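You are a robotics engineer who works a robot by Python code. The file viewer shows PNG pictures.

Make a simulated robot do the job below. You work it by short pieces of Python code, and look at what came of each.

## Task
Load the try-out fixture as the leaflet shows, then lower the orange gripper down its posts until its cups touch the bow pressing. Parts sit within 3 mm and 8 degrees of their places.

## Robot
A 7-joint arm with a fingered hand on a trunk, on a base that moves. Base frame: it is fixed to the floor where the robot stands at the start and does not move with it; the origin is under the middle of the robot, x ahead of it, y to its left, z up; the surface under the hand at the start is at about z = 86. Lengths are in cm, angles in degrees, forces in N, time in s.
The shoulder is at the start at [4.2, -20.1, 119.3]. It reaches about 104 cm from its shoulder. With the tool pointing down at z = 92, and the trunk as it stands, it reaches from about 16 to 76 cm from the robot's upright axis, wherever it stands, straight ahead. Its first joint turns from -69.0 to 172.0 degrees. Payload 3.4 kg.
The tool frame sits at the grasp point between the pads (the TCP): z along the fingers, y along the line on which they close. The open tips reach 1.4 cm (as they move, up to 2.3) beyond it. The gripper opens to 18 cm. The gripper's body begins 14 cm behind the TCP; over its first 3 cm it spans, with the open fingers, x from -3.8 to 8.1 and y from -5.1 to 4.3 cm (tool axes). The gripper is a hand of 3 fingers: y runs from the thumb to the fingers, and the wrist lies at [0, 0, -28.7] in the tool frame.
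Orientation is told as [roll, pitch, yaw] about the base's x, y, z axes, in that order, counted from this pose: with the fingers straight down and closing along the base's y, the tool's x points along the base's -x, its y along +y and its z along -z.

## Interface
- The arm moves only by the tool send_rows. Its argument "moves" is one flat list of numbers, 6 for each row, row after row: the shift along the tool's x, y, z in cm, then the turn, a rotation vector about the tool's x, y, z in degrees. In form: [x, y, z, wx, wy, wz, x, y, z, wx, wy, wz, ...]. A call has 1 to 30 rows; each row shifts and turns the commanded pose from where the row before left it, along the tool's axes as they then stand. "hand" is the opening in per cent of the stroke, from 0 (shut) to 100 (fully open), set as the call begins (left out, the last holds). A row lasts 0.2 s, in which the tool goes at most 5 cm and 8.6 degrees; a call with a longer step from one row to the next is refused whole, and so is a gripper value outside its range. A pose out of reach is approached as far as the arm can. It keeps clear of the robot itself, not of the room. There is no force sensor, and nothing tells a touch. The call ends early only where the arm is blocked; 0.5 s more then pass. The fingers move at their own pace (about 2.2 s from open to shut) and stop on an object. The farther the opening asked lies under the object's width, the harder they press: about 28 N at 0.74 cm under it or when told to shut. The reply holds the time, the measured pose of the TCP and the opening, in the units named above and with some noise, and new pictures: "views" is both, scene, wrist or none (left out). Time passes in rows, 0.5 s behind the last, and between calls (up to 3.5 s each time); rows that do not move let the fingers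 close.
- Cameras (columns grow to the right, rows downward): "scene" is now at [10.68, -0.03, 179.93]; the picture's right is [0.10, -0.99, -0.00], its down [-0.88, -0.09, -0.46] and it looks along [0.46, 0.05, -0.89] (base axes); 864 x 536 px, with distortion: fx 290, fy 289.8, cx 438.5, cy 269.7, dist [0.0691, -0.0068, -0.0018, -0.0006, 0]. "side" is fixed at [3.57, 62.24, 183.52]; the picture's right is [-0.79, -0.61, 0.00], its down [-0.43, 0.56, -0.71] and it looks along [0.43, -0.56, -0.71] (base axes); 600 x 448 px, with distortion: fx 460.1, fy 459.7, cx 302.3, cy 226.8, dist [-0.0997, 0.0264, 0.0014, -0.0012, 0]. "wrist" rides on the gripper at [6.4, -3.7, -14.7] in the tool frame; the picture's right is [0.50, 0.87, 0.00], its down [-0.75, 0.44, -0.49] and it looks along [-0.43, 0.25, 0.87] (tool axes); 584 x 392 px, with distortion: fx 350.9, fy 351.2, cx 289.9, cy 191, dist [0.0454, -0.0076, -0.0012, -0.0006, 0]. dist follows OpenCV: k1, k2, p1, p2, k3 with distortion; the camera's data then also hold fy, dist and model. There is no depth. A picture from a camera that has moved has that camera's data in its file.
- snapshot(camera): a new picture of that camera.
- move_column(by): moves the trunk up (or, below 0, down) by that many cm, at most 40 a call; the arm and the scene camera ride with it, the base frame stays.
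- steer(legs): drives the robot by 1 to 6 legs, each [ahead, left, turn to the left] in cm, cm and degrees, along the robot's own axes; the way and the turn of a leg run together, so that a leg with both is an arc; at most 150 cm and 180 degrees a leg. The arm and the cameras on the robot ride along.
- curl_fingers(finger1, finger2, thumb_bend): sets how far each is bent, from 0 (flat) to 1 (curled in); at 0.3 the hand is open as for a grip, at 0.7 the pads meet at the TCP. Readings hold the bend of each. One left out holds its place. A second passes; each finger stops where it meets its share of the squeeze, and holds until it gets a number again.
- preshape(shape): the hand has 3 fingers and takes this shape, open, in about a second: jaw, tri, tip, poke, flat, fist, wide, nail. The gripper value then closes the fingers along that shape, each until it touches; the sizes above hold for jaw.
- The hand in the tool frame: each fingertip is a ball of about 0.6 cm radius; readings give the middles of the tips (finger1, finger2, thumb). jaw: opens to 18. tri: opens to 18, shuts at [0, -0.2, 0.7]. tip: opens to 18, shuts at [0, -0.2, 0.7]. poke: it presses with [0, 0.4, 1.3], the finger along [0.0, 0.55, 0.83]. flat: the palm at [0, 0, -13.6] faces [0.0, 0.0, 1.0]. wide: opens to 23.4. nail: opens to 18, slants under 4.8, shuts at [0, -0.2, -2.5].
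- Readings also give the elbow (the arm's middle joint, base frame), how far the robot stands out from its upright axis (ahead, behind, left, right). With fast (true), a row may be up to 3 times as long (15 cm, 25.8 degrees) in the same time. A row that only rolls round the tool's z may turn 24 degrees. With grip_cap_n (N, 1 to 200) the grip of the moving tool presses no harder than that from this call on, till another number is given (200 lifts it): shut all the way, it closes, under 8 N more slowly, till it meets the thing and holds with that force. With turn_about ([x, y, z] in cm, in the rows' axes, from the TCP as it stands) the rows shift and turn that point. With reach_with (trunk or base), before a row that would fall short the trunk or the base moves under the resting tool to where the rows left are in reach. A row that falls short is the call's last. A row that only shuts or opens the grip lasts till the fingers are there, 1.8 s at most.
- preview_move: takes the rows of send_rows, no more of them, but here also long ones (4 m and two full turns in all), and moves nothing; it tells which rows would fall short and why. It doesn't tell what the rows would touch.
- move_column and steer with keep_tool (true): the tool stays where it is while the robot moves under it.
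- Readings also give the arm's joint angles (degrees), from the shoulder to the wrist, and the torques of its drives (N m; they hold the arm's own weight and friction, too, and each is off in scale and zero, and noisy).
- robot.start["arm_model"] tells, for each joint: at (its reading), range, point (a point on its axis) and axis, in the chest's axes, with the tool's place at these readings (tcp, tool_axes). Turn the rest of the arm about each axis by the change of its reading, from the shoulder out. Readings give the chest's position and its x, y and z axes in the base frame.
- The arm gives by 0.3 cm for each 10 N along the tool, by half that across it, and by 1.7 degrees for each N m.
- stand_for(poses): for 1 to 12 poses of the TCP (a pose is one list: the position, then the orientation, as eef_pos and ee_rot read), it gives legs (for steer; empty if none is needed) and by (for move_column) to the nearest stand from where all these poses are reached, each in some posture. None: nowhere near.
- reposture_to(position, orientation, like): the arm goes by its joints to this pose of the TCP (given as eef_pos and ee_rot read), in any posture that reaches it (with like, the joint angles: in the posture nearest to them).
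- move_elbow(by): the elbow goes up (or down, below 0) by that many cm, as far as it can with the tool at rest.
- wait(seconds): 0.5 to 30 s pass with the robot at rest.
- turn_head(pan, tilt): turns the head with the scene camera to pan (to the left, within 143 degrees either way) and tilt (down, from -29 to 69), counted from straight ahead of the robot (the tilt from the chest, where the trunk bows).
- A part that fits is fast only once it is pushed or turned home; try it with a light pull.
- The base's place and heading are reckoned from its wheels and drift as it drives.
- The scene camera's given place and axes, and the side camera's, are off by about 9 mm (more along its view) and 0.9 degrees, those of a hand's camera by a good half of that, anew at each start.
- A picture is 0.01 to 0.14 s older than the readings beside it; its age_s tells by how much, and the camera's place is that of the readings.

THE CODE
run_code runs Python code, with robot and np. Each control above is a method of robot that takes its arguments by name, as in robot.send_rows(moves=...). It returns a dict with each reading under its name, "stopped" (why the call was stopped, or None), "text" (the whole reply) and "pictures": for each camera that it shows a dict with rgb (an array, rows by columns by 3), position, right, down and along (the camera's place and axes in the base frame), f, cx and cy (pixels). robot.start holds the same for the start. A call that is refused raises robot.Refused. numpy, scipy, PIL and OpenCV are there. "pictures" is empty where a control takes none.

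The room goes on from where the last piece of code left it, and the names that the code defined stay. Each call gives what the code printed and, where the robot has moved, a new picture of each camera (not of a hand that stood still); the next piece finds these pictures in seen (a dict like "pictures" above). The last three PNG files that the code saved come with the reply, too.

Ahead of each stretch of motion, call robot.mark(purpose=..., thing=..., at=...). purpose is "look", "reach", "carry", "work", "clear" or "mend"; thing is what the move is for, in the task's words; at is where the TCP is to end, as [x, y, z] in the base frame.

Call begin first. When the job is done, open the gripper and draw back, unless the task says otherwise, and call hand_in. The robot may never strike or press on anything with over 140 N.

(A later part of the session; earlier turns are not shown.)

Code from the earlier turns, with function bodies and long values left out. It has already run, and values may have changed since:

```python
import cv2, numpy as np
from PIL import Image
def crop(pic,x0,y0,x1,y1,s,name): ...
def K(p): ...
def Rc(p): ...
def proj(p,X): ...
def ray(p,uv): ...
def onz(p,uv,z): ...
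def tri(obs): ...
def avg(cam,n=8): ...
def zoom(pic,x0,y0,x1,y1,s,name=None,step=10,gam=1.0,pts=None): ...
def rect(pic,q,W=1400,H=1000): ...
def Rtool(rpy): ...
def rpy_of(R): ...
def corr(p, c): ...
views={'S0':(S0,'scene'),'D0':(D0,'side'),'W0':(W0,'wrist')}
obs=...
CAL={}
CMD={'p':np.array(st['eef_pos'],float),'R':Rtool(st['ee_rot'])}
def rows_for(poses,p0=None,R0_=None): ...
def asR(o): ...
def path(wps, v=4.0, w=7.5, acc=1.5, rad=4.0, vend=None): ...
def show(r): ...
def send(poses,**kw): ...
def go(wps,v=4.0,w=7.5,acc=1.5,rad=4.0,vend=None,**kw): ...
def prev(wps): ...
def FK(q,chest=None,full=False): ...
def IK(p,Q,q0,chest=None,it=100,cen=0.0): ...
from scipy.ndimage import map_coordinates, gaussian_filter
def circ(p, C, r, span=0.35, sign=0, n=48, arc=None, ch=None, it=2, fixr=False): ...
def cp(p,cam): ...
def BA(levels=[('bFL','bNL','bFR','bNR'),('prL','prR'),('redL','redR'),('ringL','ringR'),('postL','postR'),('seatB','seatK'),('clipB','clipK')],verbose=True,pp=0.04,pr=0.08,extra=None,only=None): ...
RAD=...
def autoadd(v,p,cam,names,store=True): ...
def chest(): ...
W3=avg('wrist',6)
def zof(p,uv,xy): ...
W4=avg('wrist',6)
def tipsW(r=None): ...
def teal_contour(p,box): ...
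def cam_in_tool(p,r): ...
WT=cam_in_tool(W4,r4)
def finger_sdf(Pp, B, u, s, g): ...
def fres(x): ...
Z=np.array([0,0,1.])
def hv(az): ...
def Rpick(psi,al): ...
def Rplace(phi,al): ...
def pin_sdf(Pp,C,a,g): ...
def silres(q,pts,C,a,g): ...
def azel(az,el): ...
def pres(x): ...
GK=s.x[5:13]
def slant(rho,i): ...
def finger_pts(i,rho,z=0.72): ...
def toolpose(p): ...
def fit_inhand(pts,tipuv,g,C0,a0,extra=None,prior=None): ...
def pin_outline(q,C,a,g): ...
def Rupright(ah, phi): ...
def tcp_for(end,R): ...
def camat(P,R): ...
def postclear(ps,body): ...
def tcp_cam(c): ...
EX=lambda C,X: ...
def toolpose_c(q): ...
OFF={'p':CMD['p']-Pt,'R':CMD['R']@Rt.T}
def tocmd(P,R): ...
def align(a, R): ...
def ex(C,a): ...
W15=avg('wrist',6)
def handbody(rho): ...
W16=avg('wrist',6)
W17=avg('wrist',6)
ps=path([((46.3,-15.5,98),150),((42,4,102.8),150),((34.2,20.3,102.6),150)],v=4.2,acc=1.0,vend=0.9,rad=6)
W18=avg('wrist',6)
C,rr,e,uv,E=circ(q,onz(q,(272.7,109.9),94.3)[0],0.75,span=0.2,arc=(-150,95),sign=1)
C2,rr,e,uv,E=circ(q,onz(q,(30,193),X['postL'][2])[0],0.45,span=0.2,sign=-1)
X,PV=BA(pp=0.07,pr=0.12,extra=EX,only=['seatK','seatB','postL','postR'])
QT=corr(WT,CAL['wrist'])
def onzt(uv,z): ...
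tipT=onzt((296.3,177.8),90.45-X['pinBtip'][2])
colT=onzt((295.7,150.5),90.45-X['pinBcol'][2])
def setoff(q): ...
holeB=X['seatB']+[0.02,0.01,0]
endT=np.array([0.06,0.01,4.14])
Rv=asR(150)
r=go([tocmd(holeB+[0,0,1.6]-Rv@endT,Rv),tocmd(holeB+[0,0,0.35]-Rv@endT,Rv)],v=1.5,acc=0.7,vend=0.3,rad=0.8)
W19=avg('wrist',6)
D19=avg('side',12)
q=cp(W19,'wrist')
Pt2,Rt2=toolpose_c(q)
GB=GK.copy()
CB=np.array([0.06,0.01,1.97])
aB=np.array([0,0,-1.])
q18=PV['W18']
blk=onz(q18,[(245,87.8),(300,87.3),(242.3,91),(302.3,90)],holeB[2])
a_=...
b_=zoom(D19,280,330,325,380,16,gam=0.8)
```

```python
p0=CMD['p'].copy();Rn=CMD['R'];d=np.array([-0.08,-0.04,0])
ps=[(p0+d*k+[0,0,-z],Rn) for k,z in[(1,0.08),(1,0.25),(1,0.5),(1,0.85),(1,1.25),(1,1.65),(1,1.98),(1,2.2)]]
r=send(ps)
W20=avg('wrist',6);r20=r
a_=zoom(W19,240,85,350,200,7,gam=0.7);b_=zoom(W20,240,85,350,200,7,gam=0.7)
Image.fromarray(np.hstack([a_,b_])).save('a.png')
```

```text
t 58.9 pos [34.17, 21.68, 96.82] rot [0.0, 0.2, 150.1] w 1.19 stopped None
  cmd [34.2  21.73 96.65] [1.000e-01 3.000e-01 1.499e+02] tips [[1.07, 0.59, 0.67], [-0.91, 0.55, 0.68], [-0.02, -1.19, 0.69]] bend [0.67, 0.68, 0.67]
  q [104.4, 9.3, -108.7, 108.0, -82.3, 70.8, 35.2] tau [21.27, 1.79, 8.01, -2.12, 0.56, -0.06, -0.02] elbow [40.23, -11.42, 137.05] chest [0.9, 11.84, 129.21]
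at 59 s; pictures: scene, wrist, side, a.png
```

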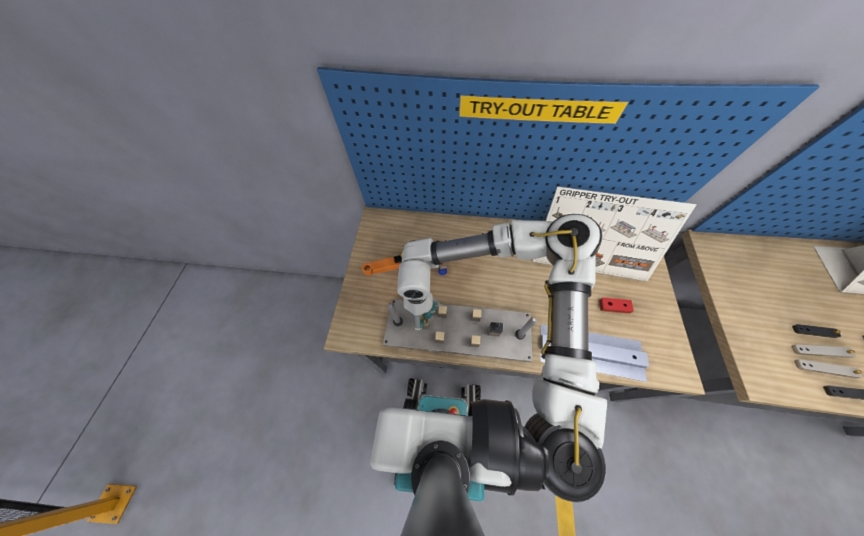

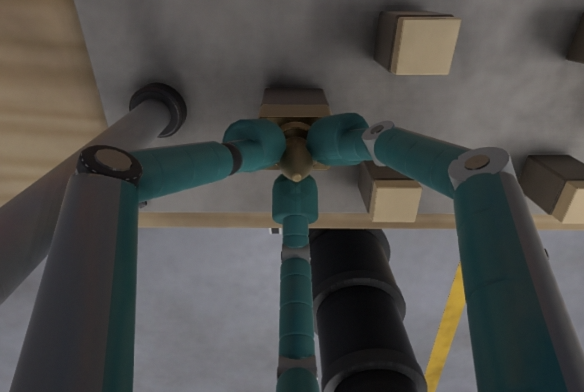

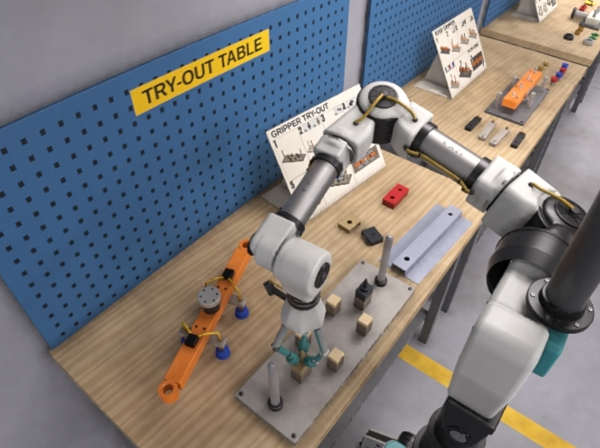

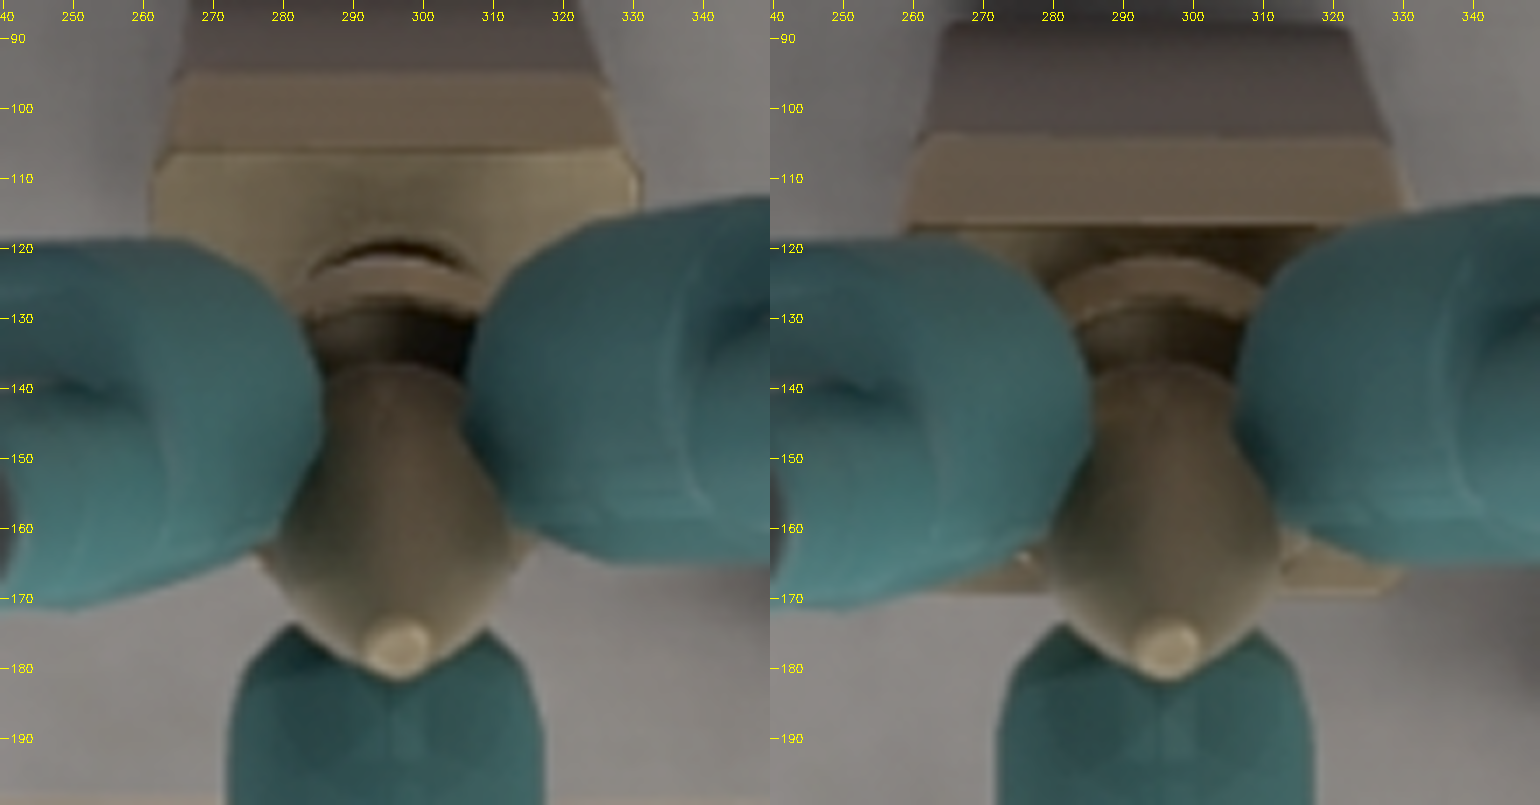

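```python
zoom(W16,310,185,500,320,7,'a.png',gam=0.8)
zoom(W17,310,228,470,370,7,'b.png',gam=0.8)
zoom(W4,365,0,560,130,7,'c.png',gam=0.8)
```

```text
at 59 s; pictures: a.png, b.png, c.png
```

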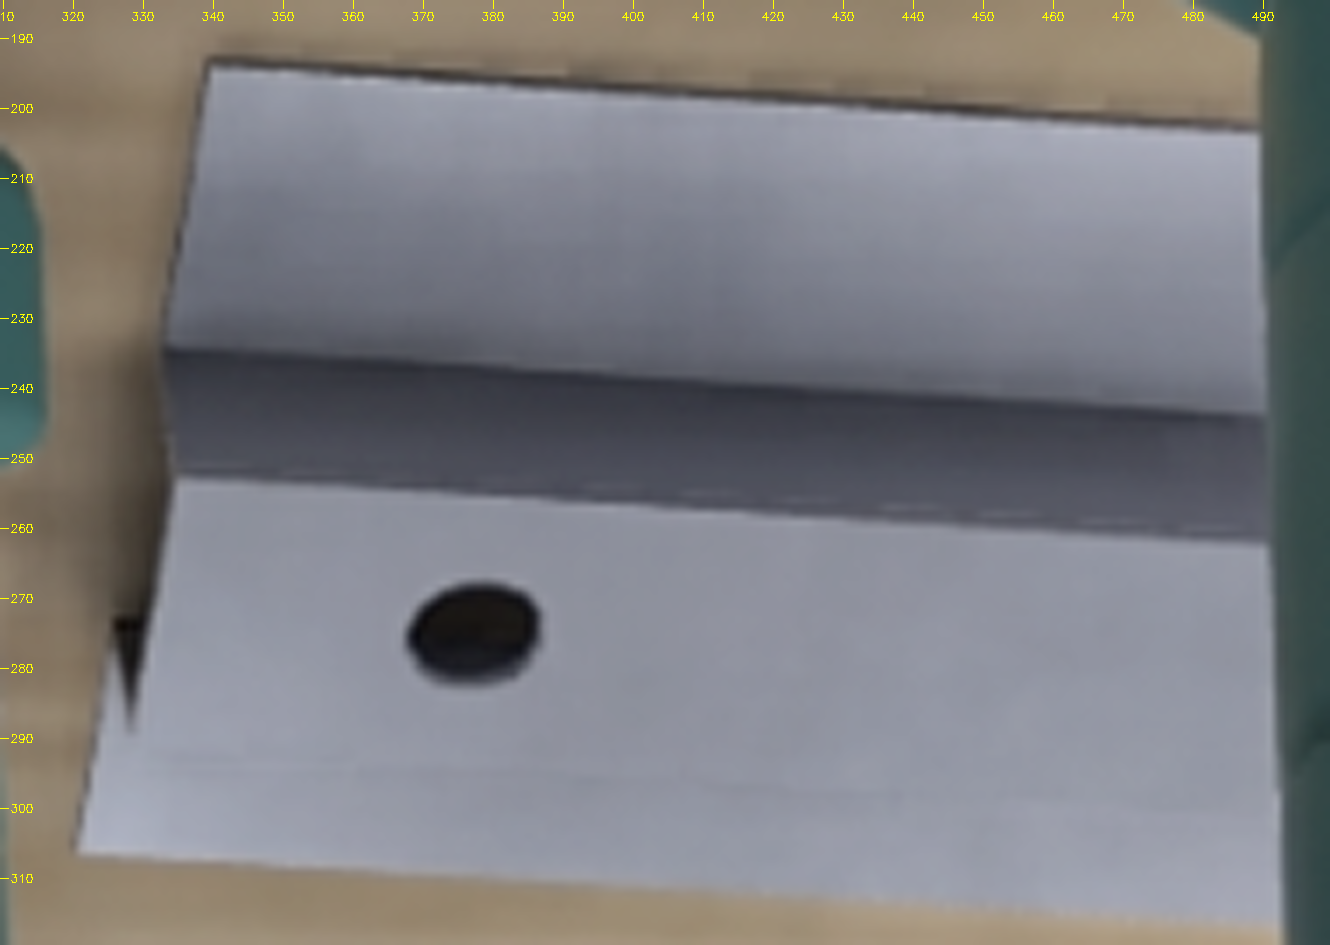

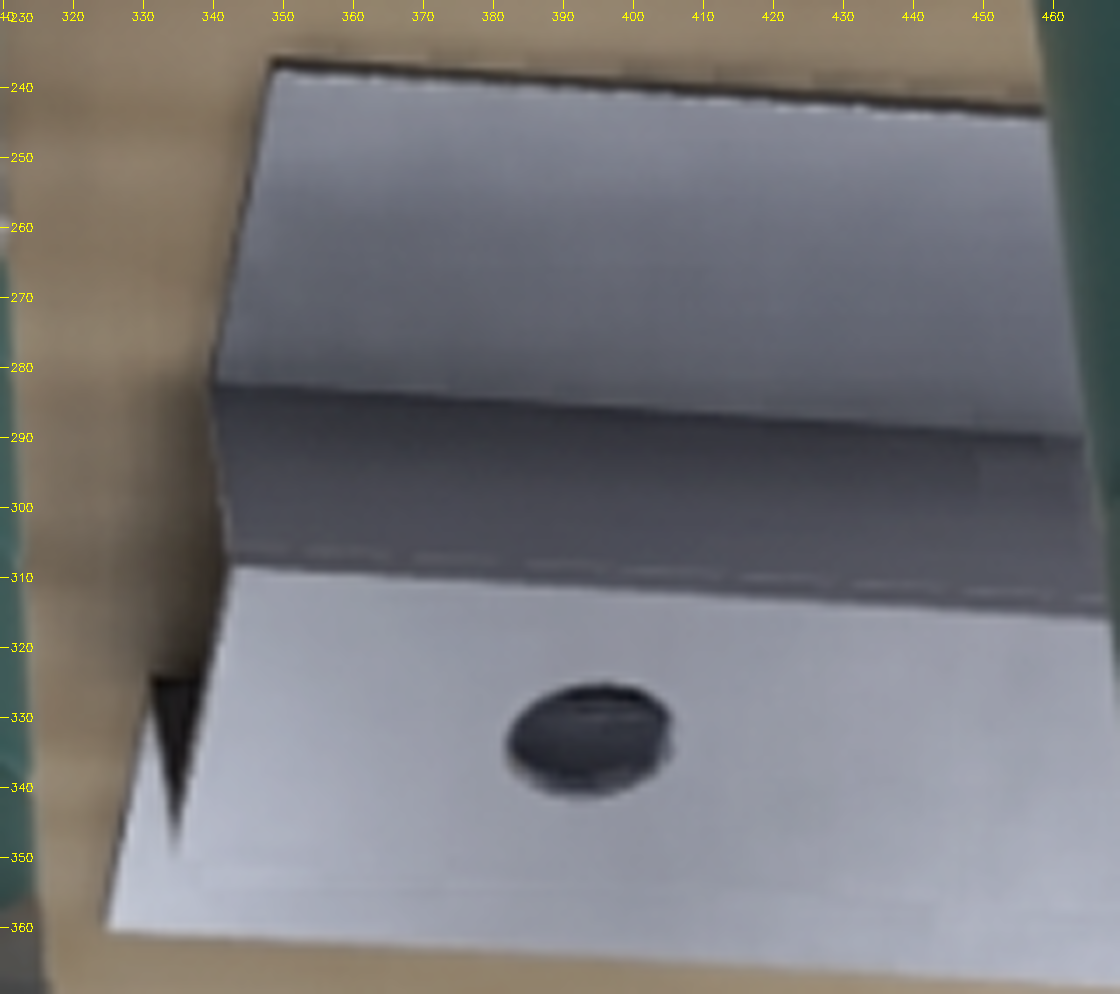

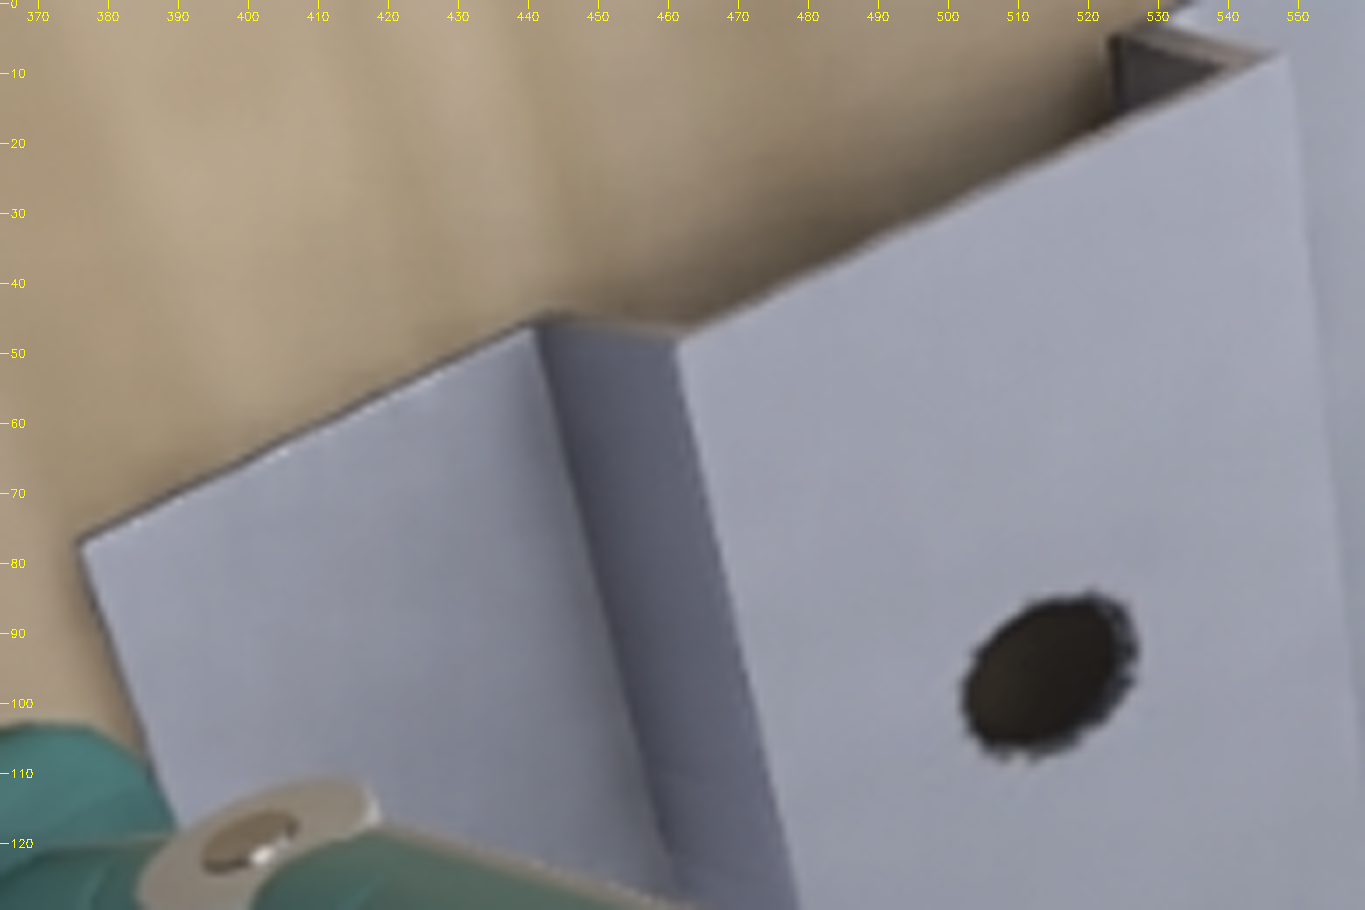

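```python
cP=(X['prL']+X['prR'])/2;eL=(X['prL']-X['prR']);print(np.linalg.norm(eL));eL/=np.linalg.norm(eL);eW=np.cross(eL,Z);azP=np.degrees(np.arctan2(eL[1],eL[0]));print(cP,azP)
loc=lambda P:np.c_[(np.atleast_2d(P)-cP)@eW,(np.atleast_2d(P)-cP)@eL,np.atleast_2d(P)[:,2]].round(2)
print('crown',loc(onz(PV['W4'],[(461,48.5),(548,7),(478,128)],cP[2])),loc(onz(PV['W16'],[(334.3,252.5),(490,262),(490,301)],cP[2])))
print('foot',loc(tri([(PV['W4'],(440.7,46)),(PV['W3'],(406,29))])[0]),loc(tri([(PV['W16'],(333,234)),(PV['W3'],(485,299))])[0]))
print('flange',loc(tri([(PV['W16'],(339.5,194)),(PV['W3'],(451.3,308)),(PV['W11'],(330,281))])[0]),loc(onz(PV['W16'],(320.5,306.5),86.3)))
for n,v,pts in [('clipB','W2',[(396.3,124),(436,128.8),(425.5,159),(387,154)]),('clipK','W2',[(428.5,50),(457.3,69.5),(426.3,107.7),(400.5,90)]),('clipK','W1',[(236.5,43),(255.7,71.5),(222.5,96.5),(202,69)]),('clipB','W1',[(193.7,98.5),(228.3,121.5),(214,144),(179.3,124)])]:
    Pq=onz(PV[v],pts,X[n][2]);e=np.roll(Pq,-1,0)-Pq
    print(n,X[n].round(2),'ctr',Pq.mean(0).round(2),np.linalg.norm(e,axis=1).round(2),np.degrees(np.arctan2(e[:,1],e[:,0])).round(1))
a_=zoom(W3,350,268,425,325,10,gam=0.6,step=5);b_=zoom(W17,440,0,584,57,7.0,gam=0.7)
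Image.fromarray(a_).save('a.png');Image.fromarray(b_).save('b.png')
zoom(W15,305,322,385,392,10,'c.png',gam=0.6,step=5)
```

```text
25.02590203661116
[ 31.45380421 -36.40333322  88.45303975] 85.75509592960123
crown [[  2.21 -16.53  88.45]
 [ -2.16 -16.52  88.45]
 [  2.25 -11.49  88.45]] [[ 2.2  16.58 88.45]
 [ 2.2   3.48 88.45]
 [-2.24  1.9  88.45]]
foot [[  2.36 -16.36  85.77]] [[ 2.62 16.5  86.42]]
flange [[ 6.58 16.52 86.23]] [[-6.52 16.52 86.3 ]]
clipB [ 53.6  -27.04  87.76] ctr [ 53.6  -27.1   87.76] [5.49 4.49 5.6  4.41] [ 85.8  -3.5 -95.  175.2]
clipK [ 45.34 -26.87  87.78] ctr [ 45.32 -26.97  87.78] [4.61 5.51 4.39 5.36] [  63.6  -27.7 -118.5  154.6]
clipK [ 45.34 -26.87  87.78] ctr [ 45.23 -26.8   87.78] [4.16 5.79 4.3  5.78] [  63.1  -25.2 -117.   153.4]
clipB [ 53.6  -27.04  87.76] ctr [ 53.51 -26.91  87.76] [5.54 4.21 5.53 4.46] [ 83.7  -5.2 -93.7 174.9]
at 59 s; pictures: a.png, b.png, c.png
```

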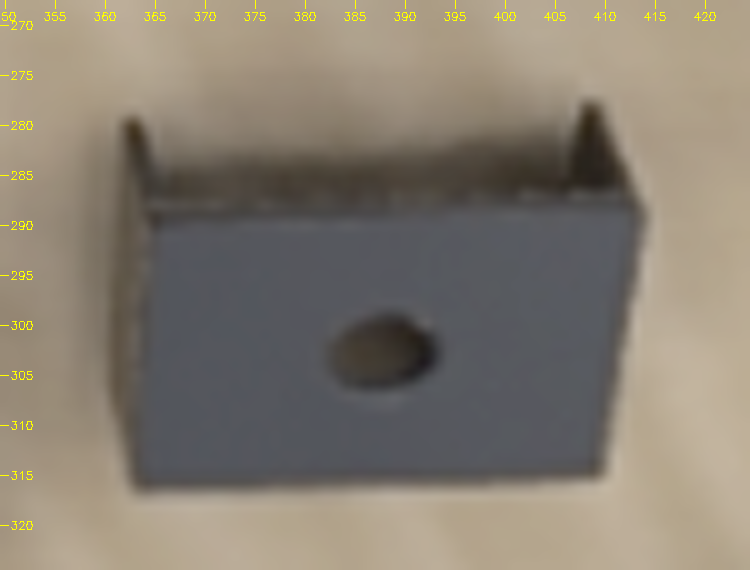

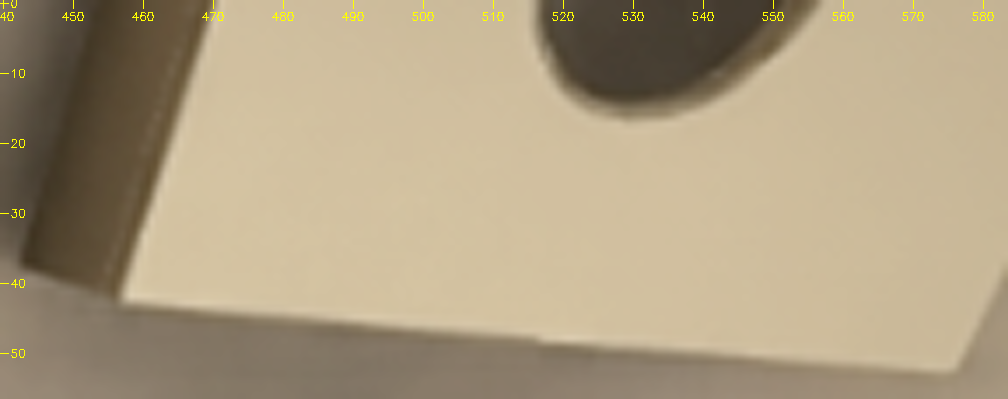

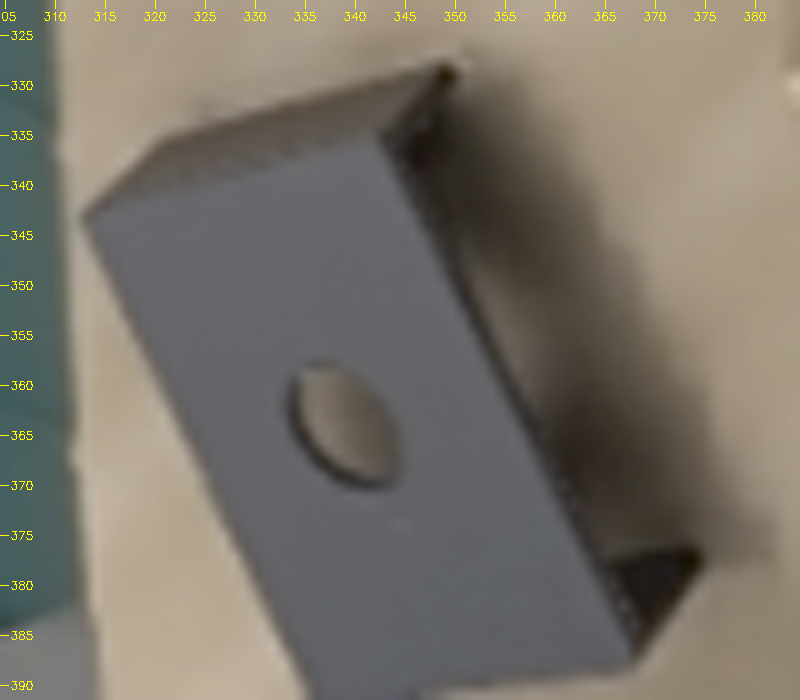

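```python
Pg=cP-1.07*eW;Pg[2]=88.35;Rg=asR(azP)
ps1=[(CMD['p'].copy(),CMD['R'])]*2+path([(CMD['p']+[0,-0.3,6.5],CMD['R'])],v=2.5,acc=0.8,vend=3)
print(robot.preview_move(moves=rows_for(ps1+[(np.array([37,0,110.5]),asR(120)),(np.array([34,-24,109]),asR(95)),(Pg+[0,0,12],Rg),(Pg,Rg),(Pg+[2,6,22],Rg),(np.array([35,9,110]),asR(90)),(np.array([33.2,9,95]),asR(90))]))['text'])
robot.mark(purpose='clear',thing='brass locating pin',at=[34.2,21.4,103])
r=send(ps1,hand=50)
W21=avg('wrist',4);D21=avg('side',8)
q=cp(W21,'wrist');CsB=X['seatB']+[0,0,0.38];uv=proj(q,CsB)[0].astype(int)
zoom(W21,uv[0]-50,max(uv[1]-45,0),uv[0]+50,max(uv[1]-45,0)+90,8,'a.png',gam=0.7,pts=pin_outline(q,CsB,Z,GB)[:96])
```

```text
every row is in reach
fingertips at the last pose, as now bent (base frame): [[32.6, 7.9, 94.3], [32.6, 9.9, 94.3], [34.4, 9.0, 94.3]]
t 62.3 pos [34.2, 21.37, 103.17] rot [0.0, 0.2, 150.1] w 9.04 stopped None
  cmd [ 34.2   21.43 103.15] [1.000e-01 3.000e-01 1.499e+02] tips [[4.47, 2.56, 0.74], [-4.52, 2.61, 0.73], [-0.09, -5.07, 0.71]] bend [0.5, 0.5, 0.5]
  q [109.0, 11.5, -103.7, 108.7, -76.4, 75.5, 33.3] tau [21.89, 2.79, 8.38, -2.79, 0.63, 0.13, -0.03] elbow [39.35, -12.53, 140.15] chest [0.88, 11.83, 129.21]
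at 62 s; pictures: scene, wrist, side, a.png
```

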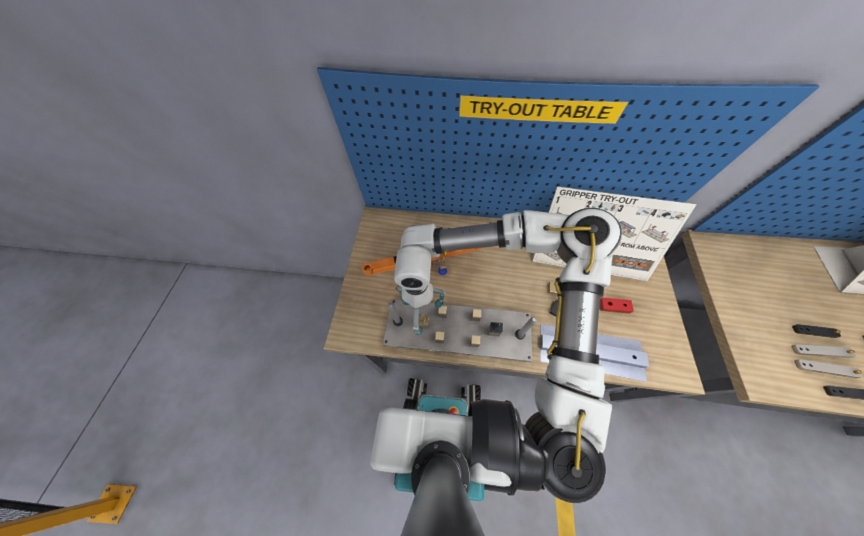

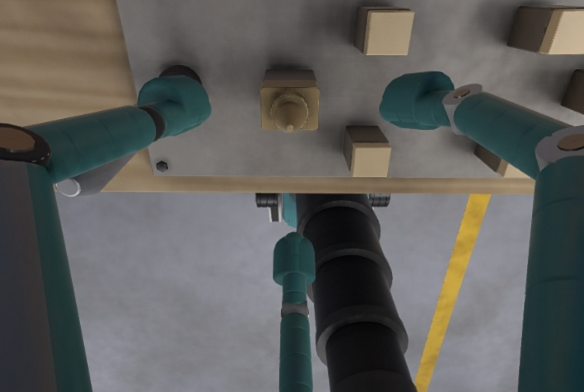

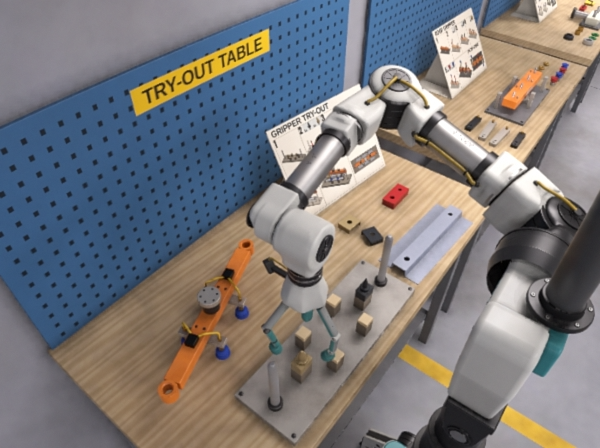

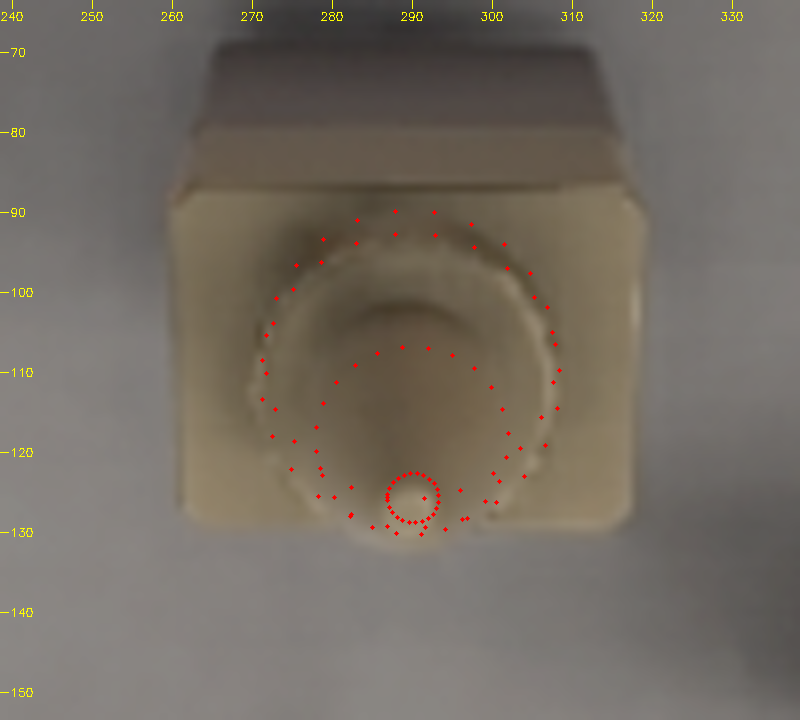

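```python
robot.mark(purpose='reach',thing='bow pressing',at=list(map(float,Pg.round(1))))
ps=path([((36.5,2,110.5),125),((34.5,-24,110),95),(Pg+[0.3,1,12],Rg),(Pg+[0,0,5.5],Rg)],v=4.6,acc=1.1,vend=0.8,rad=8)
print(len(ps),postclear(ps,handbody(5.1)))
assert postclear(ps,handbody(5.1))>3
r=send(ps)
W22=avg('wrist',6);r22=r;S22=avg('scene',6);D22=avg('side',8)
autoadd('W22',W22,'wrist',['prL','clipK','bFR','bNR'])
q=cp(W22,'wrist')
crown=np.array([cP+a_*eW+b_*eL for a_ in(-2.2,2.2) for b_ in np.arange(-16.5,16.6,1.5)])
zoom(W22,0,0,584,392,2,'a.png',pts=proj(q,crown),step=50)
```

```text
20 4.44455802130773
t 66.7 pos [30.52, -36.37, 93.9] rot [0.0, -0.1, 86.0] w 9.04 stopped None
  cmd [ 30.39 -36.32  93.85] [ 0.   0.  85.8] tips [[4.47, 2.56, 0.74], [-4.52, 2.61, 0.73], [-0.09, -5.07, 0.71]] bend [0.5, 0.5, 0.5]
  q [116.7, 106.0, -118.0, 115.1, -97.9, 90.0, 14.9] tau [4.78, -6.86, 7.88, 0.18, 0.57, -0.05, -0.1] elbow [-3.99, -45.66, 123.5] chest [0.77, 11.38, 128.16]
W22 prL [ 0.09 -0.04  0.  ] 0.81 0.013 [197.3 259.7]
W22 clipK [-0.49 -0.2   0.  ] 0.49 0.052 [ 28.5 155.6]
W22 bFR [0.22 0.05 0.  ] 0.54 0.059 [ 51.2 295.7]
W22 bNR [ 0.09 -0.08  0.  ] 0.57 0.031 [227.5 346.5]
at 67 s; pictures: scene, wrist, side, a.png
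```

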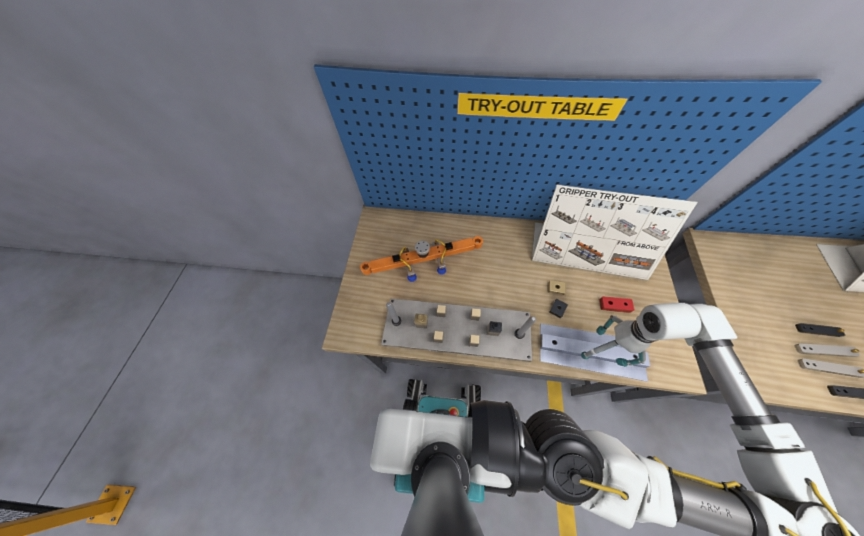

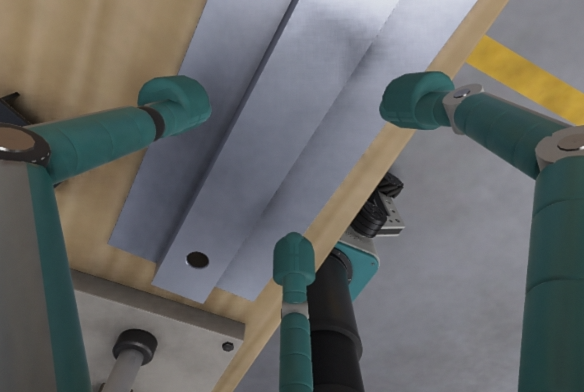

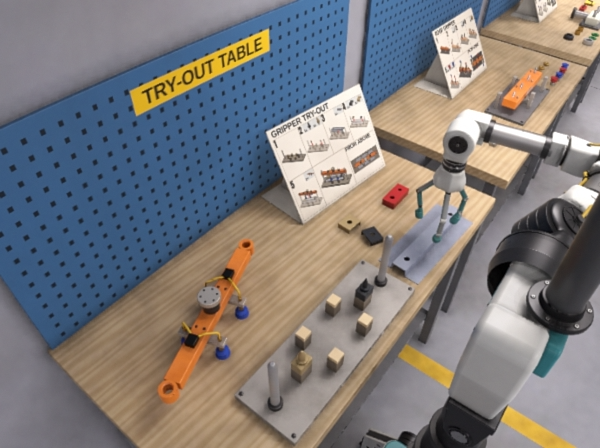

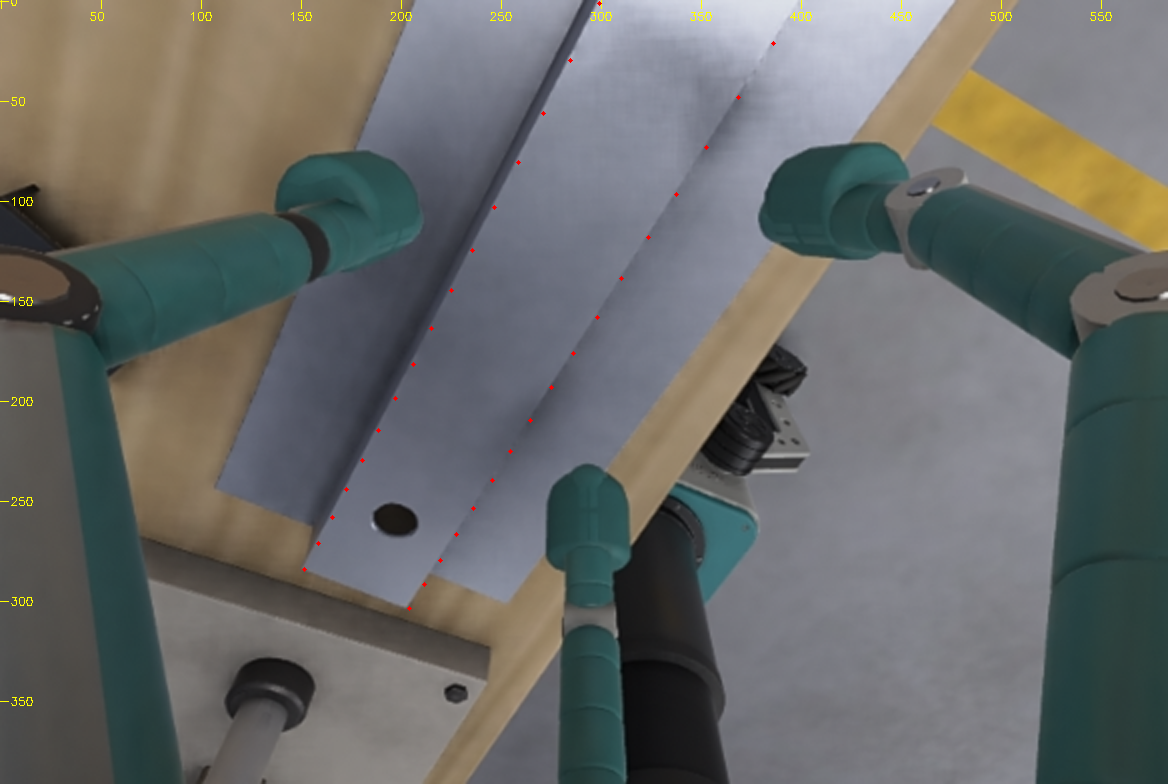

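```python
del obs['clipK']['W22'],obs['bFR']['W22']
r=go([(Pg+[-0.04,0,-0.02],Rg)],v=1.8,acc=0.8,vend=0.4)
Wc=robot.snapshot(camera='wrist')['pictures']['wrist'];rc_=r
r=send([(CMD['p'],CMD['R'])]*2,hand=0,grip_cap_n=20)
W23=avg('wrist',6);r23=r
q=cp(W23,'wrist')
zoom(W23,0,0,584,392,2,'a.png',pts=proj(q,crown),step=50)
```

```text
t 68.5 pos [30.33, -36.4, 88.37] rot [0.0, 0.0, 86.0] w 9.04 stopped None
  cmd [ 30.35 -36.32  88.33] [ 0.   0.  85.8] tips [[4.47, 2.56, 0.74], [-4.52, 2.61, 0.73], [-0.09, -5.07, 0.71]] bend [0.5, 0.5, 0.5]
  q [112.3, 104.5, -123.7, 113.3, -100.4, 80.1, 15.4] tau [5.01, -6.37, 8.23, 0.26, 0.67, -0.04, -0.11] elbow [-3.18, -45.89, 124.19] chest [0.68, 11.37, 128.32]
t 70.6 pos [30.3, -36.4, 88.42] rot [0.0, 0.0, 86.0] w 5.31 stopped None
  cmd [ 30.35 -36.32  88.33] [ 0.   0.  85.8] tips [[2.34, 1.47, 0.8], [-2.32, 1.53, 0.81], [0.02, -4.14, 0.78]] bend [0.6, 0.61, 0.55]
  q [112.3, 104.5, -123.7, 113.3, -100.4, 80.2, 15.4] tau [6.06, -6.44, 8.32, 0.24, 0.48, -0.43, -0.05] elbow [-3.18, -45.89, 124.19] chest [0.64, 11.38, 128.32]
at 71 s; pictures: scene, wrist, side, a.png
```

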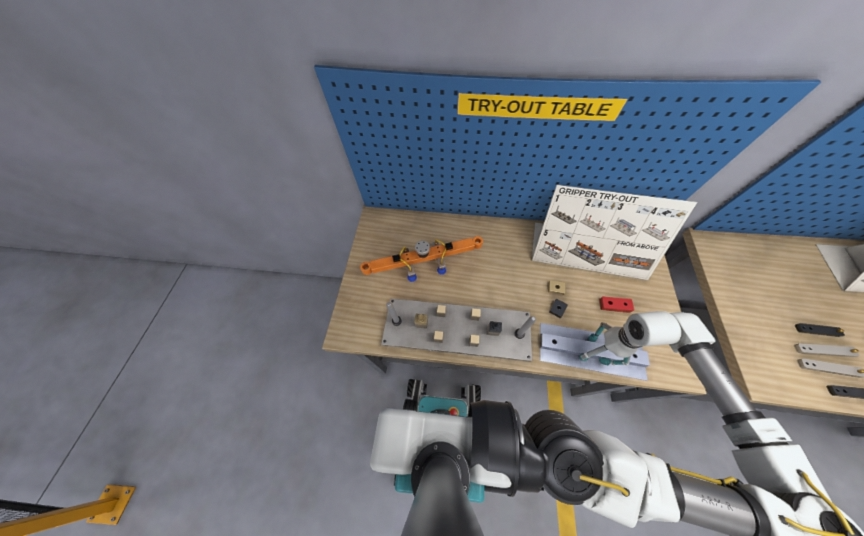

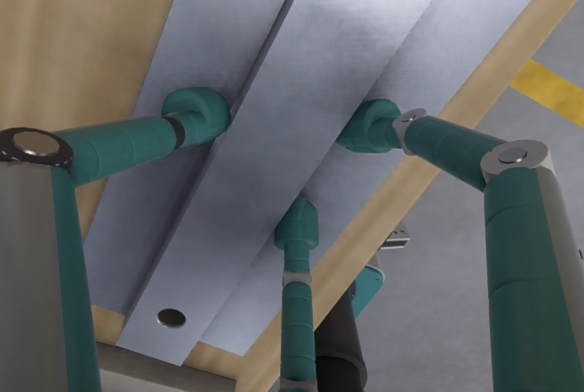

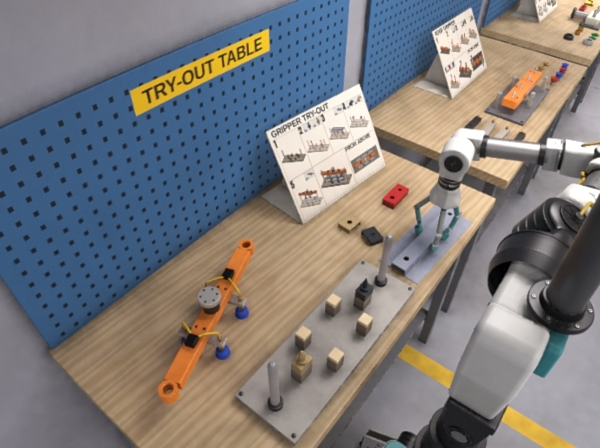

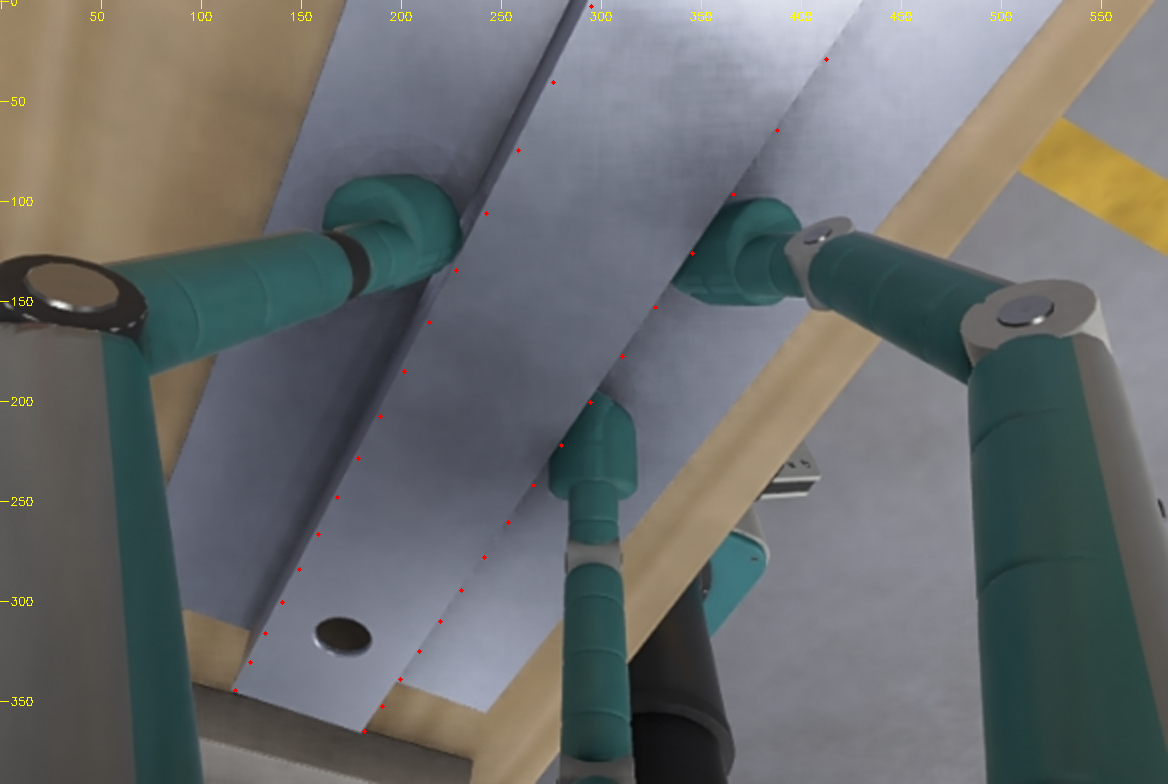

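```python
cF=(X['seatB']+X['seatK'])/2;eF=X['seatB']-X['seatK'];eF[2]=0;eF/=np.linalg.norm(eF);azF=np.degrees(np.arctan2(eF[1],eF[0]));wF=np.cross(eF,Z);print(cF,azF)
def edge_pts(p,A,B,n=25,span=5,sign=0):
    im=p['rgb'].astype(float);A=np.array(A,float);B=np.array(B,float);d=(B-A)/np.linalg.norm(B-A);nn=np.array([-d[1],d[0]]);out=[]
    for t in np.linspace(0,1,n):
        c=A+t*(B-A);o=np.linspace(-span,span,41)
        prof=np.mean([[map_coordinates(im[:,:,k],[c[1]+o*nn[1]+w*d[1],c[0]+o*nn[0]+w*d[0]],order=1) for k in range(3)] for w in(-2,-1,0,1,2)],0)
        g=np.gradient(gaussian_filter(prof,(0,2),mode='nearest'),axis=1)
        s=np.linalg.norm(g,axis=0) if sign==0 else np.maximum(sign*g.mean(0),0);j=s.argmax()
        w=np.maximum(s-0.6*s[j],0)*(np.abs(np.arange(41)-j)<8)
        if w.sum()>0: out.append(c+nn*(w@o/w.sum()))
    return np.array(out)
h0=onz(QT,(171.3,317.7),0.0)[0];print('hole in tool',h0)
Pf=cF-1.32*wF;Pf[2]=95.2;Rf=asR(azF-0.2)
robot.mark(purpose='carry',thing='bow pressing',at=list(map(float,Pf.round(1))))
r=go([(CMD['p']+[0.2,0,6],Rg),(np.array([32.5,-34.5,110]),asR(87))],v=3.5,acc=0.7,vend=1.2,rad=4)
W24=avg('wrist',4);r24=r
a_=zoom(W23,60,0,560,392,1.6,step=50);b_=zoom(W24,60,0,560,392,1.6,step=50)
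Image.fromarray(np.hstack([a_,b_])).save('a.png')
```

```text
[34.22542377  9.05961481 94.3657256 ] 89.49776176199256
hole in tool [-12.68895676  -1.35617932   0.        ]
t 73.4 pos [32.6, -34.6, 110.05] rot [0.1, -0.1, 86.7] w 0.96 stopped None
  cmd [ 32.5 -34.5 110. ] [ 0.  0. 87.] tips [[0.57, 0.04, 0.81], [-0.49, 0.25, 0.81], [-0.01, -1.97, 0.69]] bend [0.71, 0.7, 0.64]
  q [118.3, 97.2, -97.5, 112.6, -85.6, 109.4, 19.7] tau [7.49, -8.18, 7.63, -1.68, 0.51, 0.08, -0.07] elbow [1.19, -46.82, 127.28] chest [0.71, 11.38, 128.28]
at 74 s; pictures: scene, wrist, side, a.png
```

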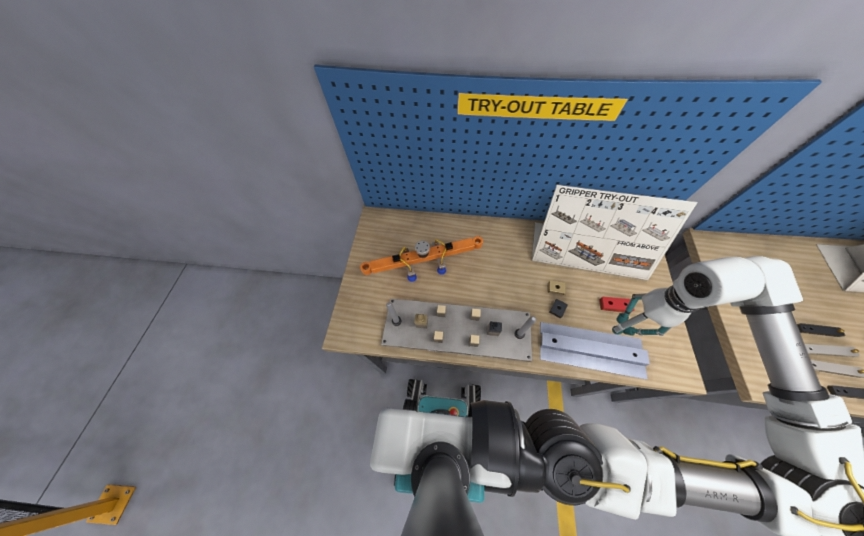

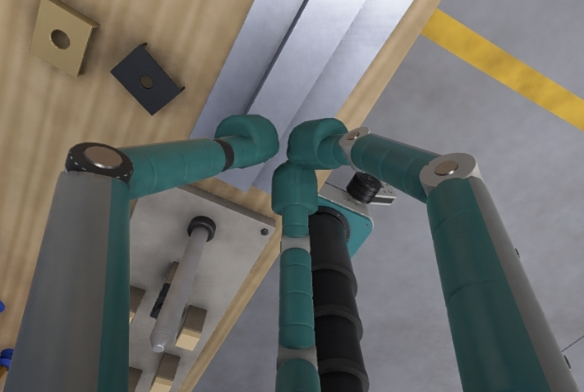

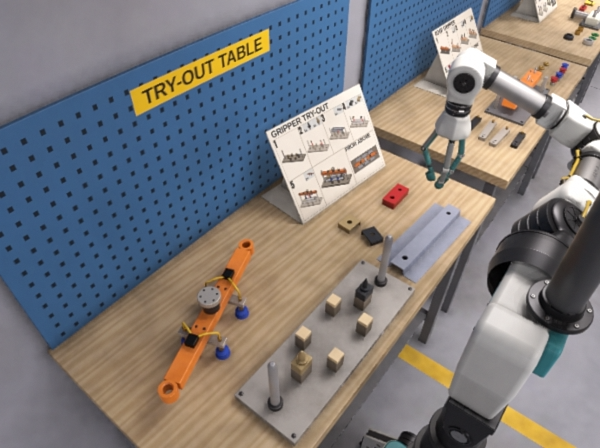

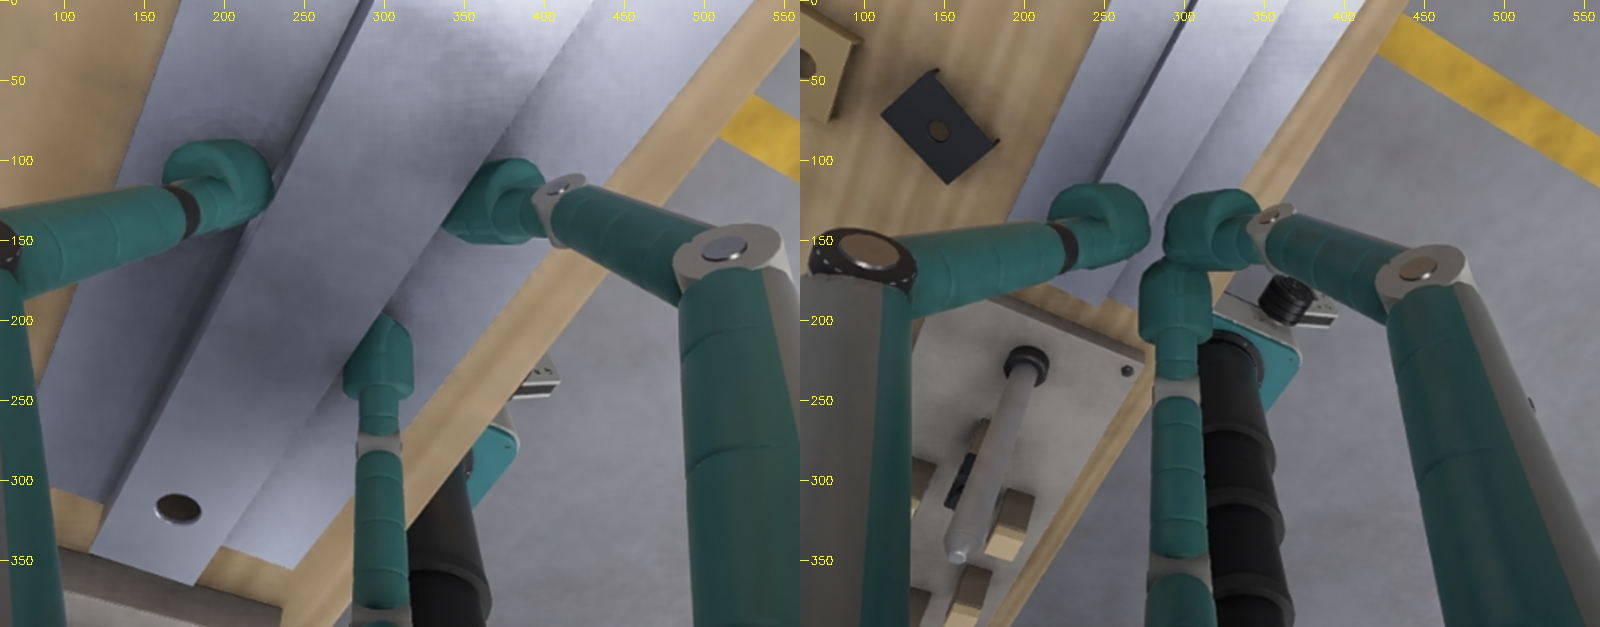

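```python
S24=avg('scene',8);D24=avg('side',8)
for nm,p,cam in(('S24',S24,'scene'),('D24',D24,'side')):
    q=cp(p,cam)
    for n in('prL','prR','redL','redR','bNR','bFR'):
        C,rr,e,uv,_=circ(q,X[n],RAD[n],span=0.7,it=4);print(nm,n,(C-X[n]).round(2),round(rr,2),round(e,3))
q=cp(W23,'wrist')
zoom(W23,195,0,315,140,8,'a.png',gam=0.8)
q16=PV['W16'];q17=cp(W17,'wrist')
for nm,u16,u17 in[('flange corner',(339.5,194),(348.5,237.5)),('foot',(333,234.2),(340,282.3)),('top',(334.3,252.5),(342.3,308.3)),('far foot',(325.7,272.7),(331,324.3)),('far corner',(320.5,306.5),(324.7,360.5))]:
    print(nm,loc(onz(q16,u16,86.3 if nm!='top' else 88.45)),loc(onz(q17,u17,86.3 if nm!='top' else 88.45)))
zoom(W24,180,0,420,200,6,'b.png',gam=0.8,pts=proj(cp(W24,'wrist'),crown))
print(r23['joint torques'],rc_['joint torques'])
```

```text
S24 prL [ 0.71 -0.03  0.  ] 0.78 0.027
S24 prR [ 0.68 -0.05  0.  ] 0.58 0.043
S24 redL [ 0.   -0.01  0.  ] 0.7 0.055
S24 redR [0.11 0.09 0.  ] 0.45 0.085
S24 bNR [0.03 0.12 0.  ] 0.42 0.048
S24 bFR [-0.01  0.05  0.  ] 0.38 0.062
D24 prL [0.58 0.07 0.  ] 0.69 0.046
D24 prR [0.61 0.04 0.  ] 0.51 0.056
D24 redL [0.05 0.02 0.  ] 0.61 0.028
D24 redR [0.01 0.06 0.  ] 0.49 0.128
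D24 bNR [-0.05 -0.01  0.  ] 0.54 0.039
D24 bFR [-0.    0.01  0.  ] 0.5 0.032
flange corner [[ 6.59 16.5  86.3 ]] [[ 6.57 16.59 86.3 ]]
foot [[ 2.48 16.48 86.3 ]] [[ 2.43 16.57 86.3 ]]
top [[ 2.2  16.57 88.45]] [[ 2.11 16.64 88.45]]
far foot [[-2.02 16.56 86.3 ]] [[-2.12 16.64 86.3 ]]
far corner [[-6.52 16.52 86.3 ]] [[-6.66 16.59 86.3 ]]
[6.06, -6.44, 8.32, 0.24, 0.48, -0.43, -0.05] [5.01, -6.37, 8.23, 0.26, 0.67, -0.04, -0.11]
at 74 s; pictures: a.png, b.png
```

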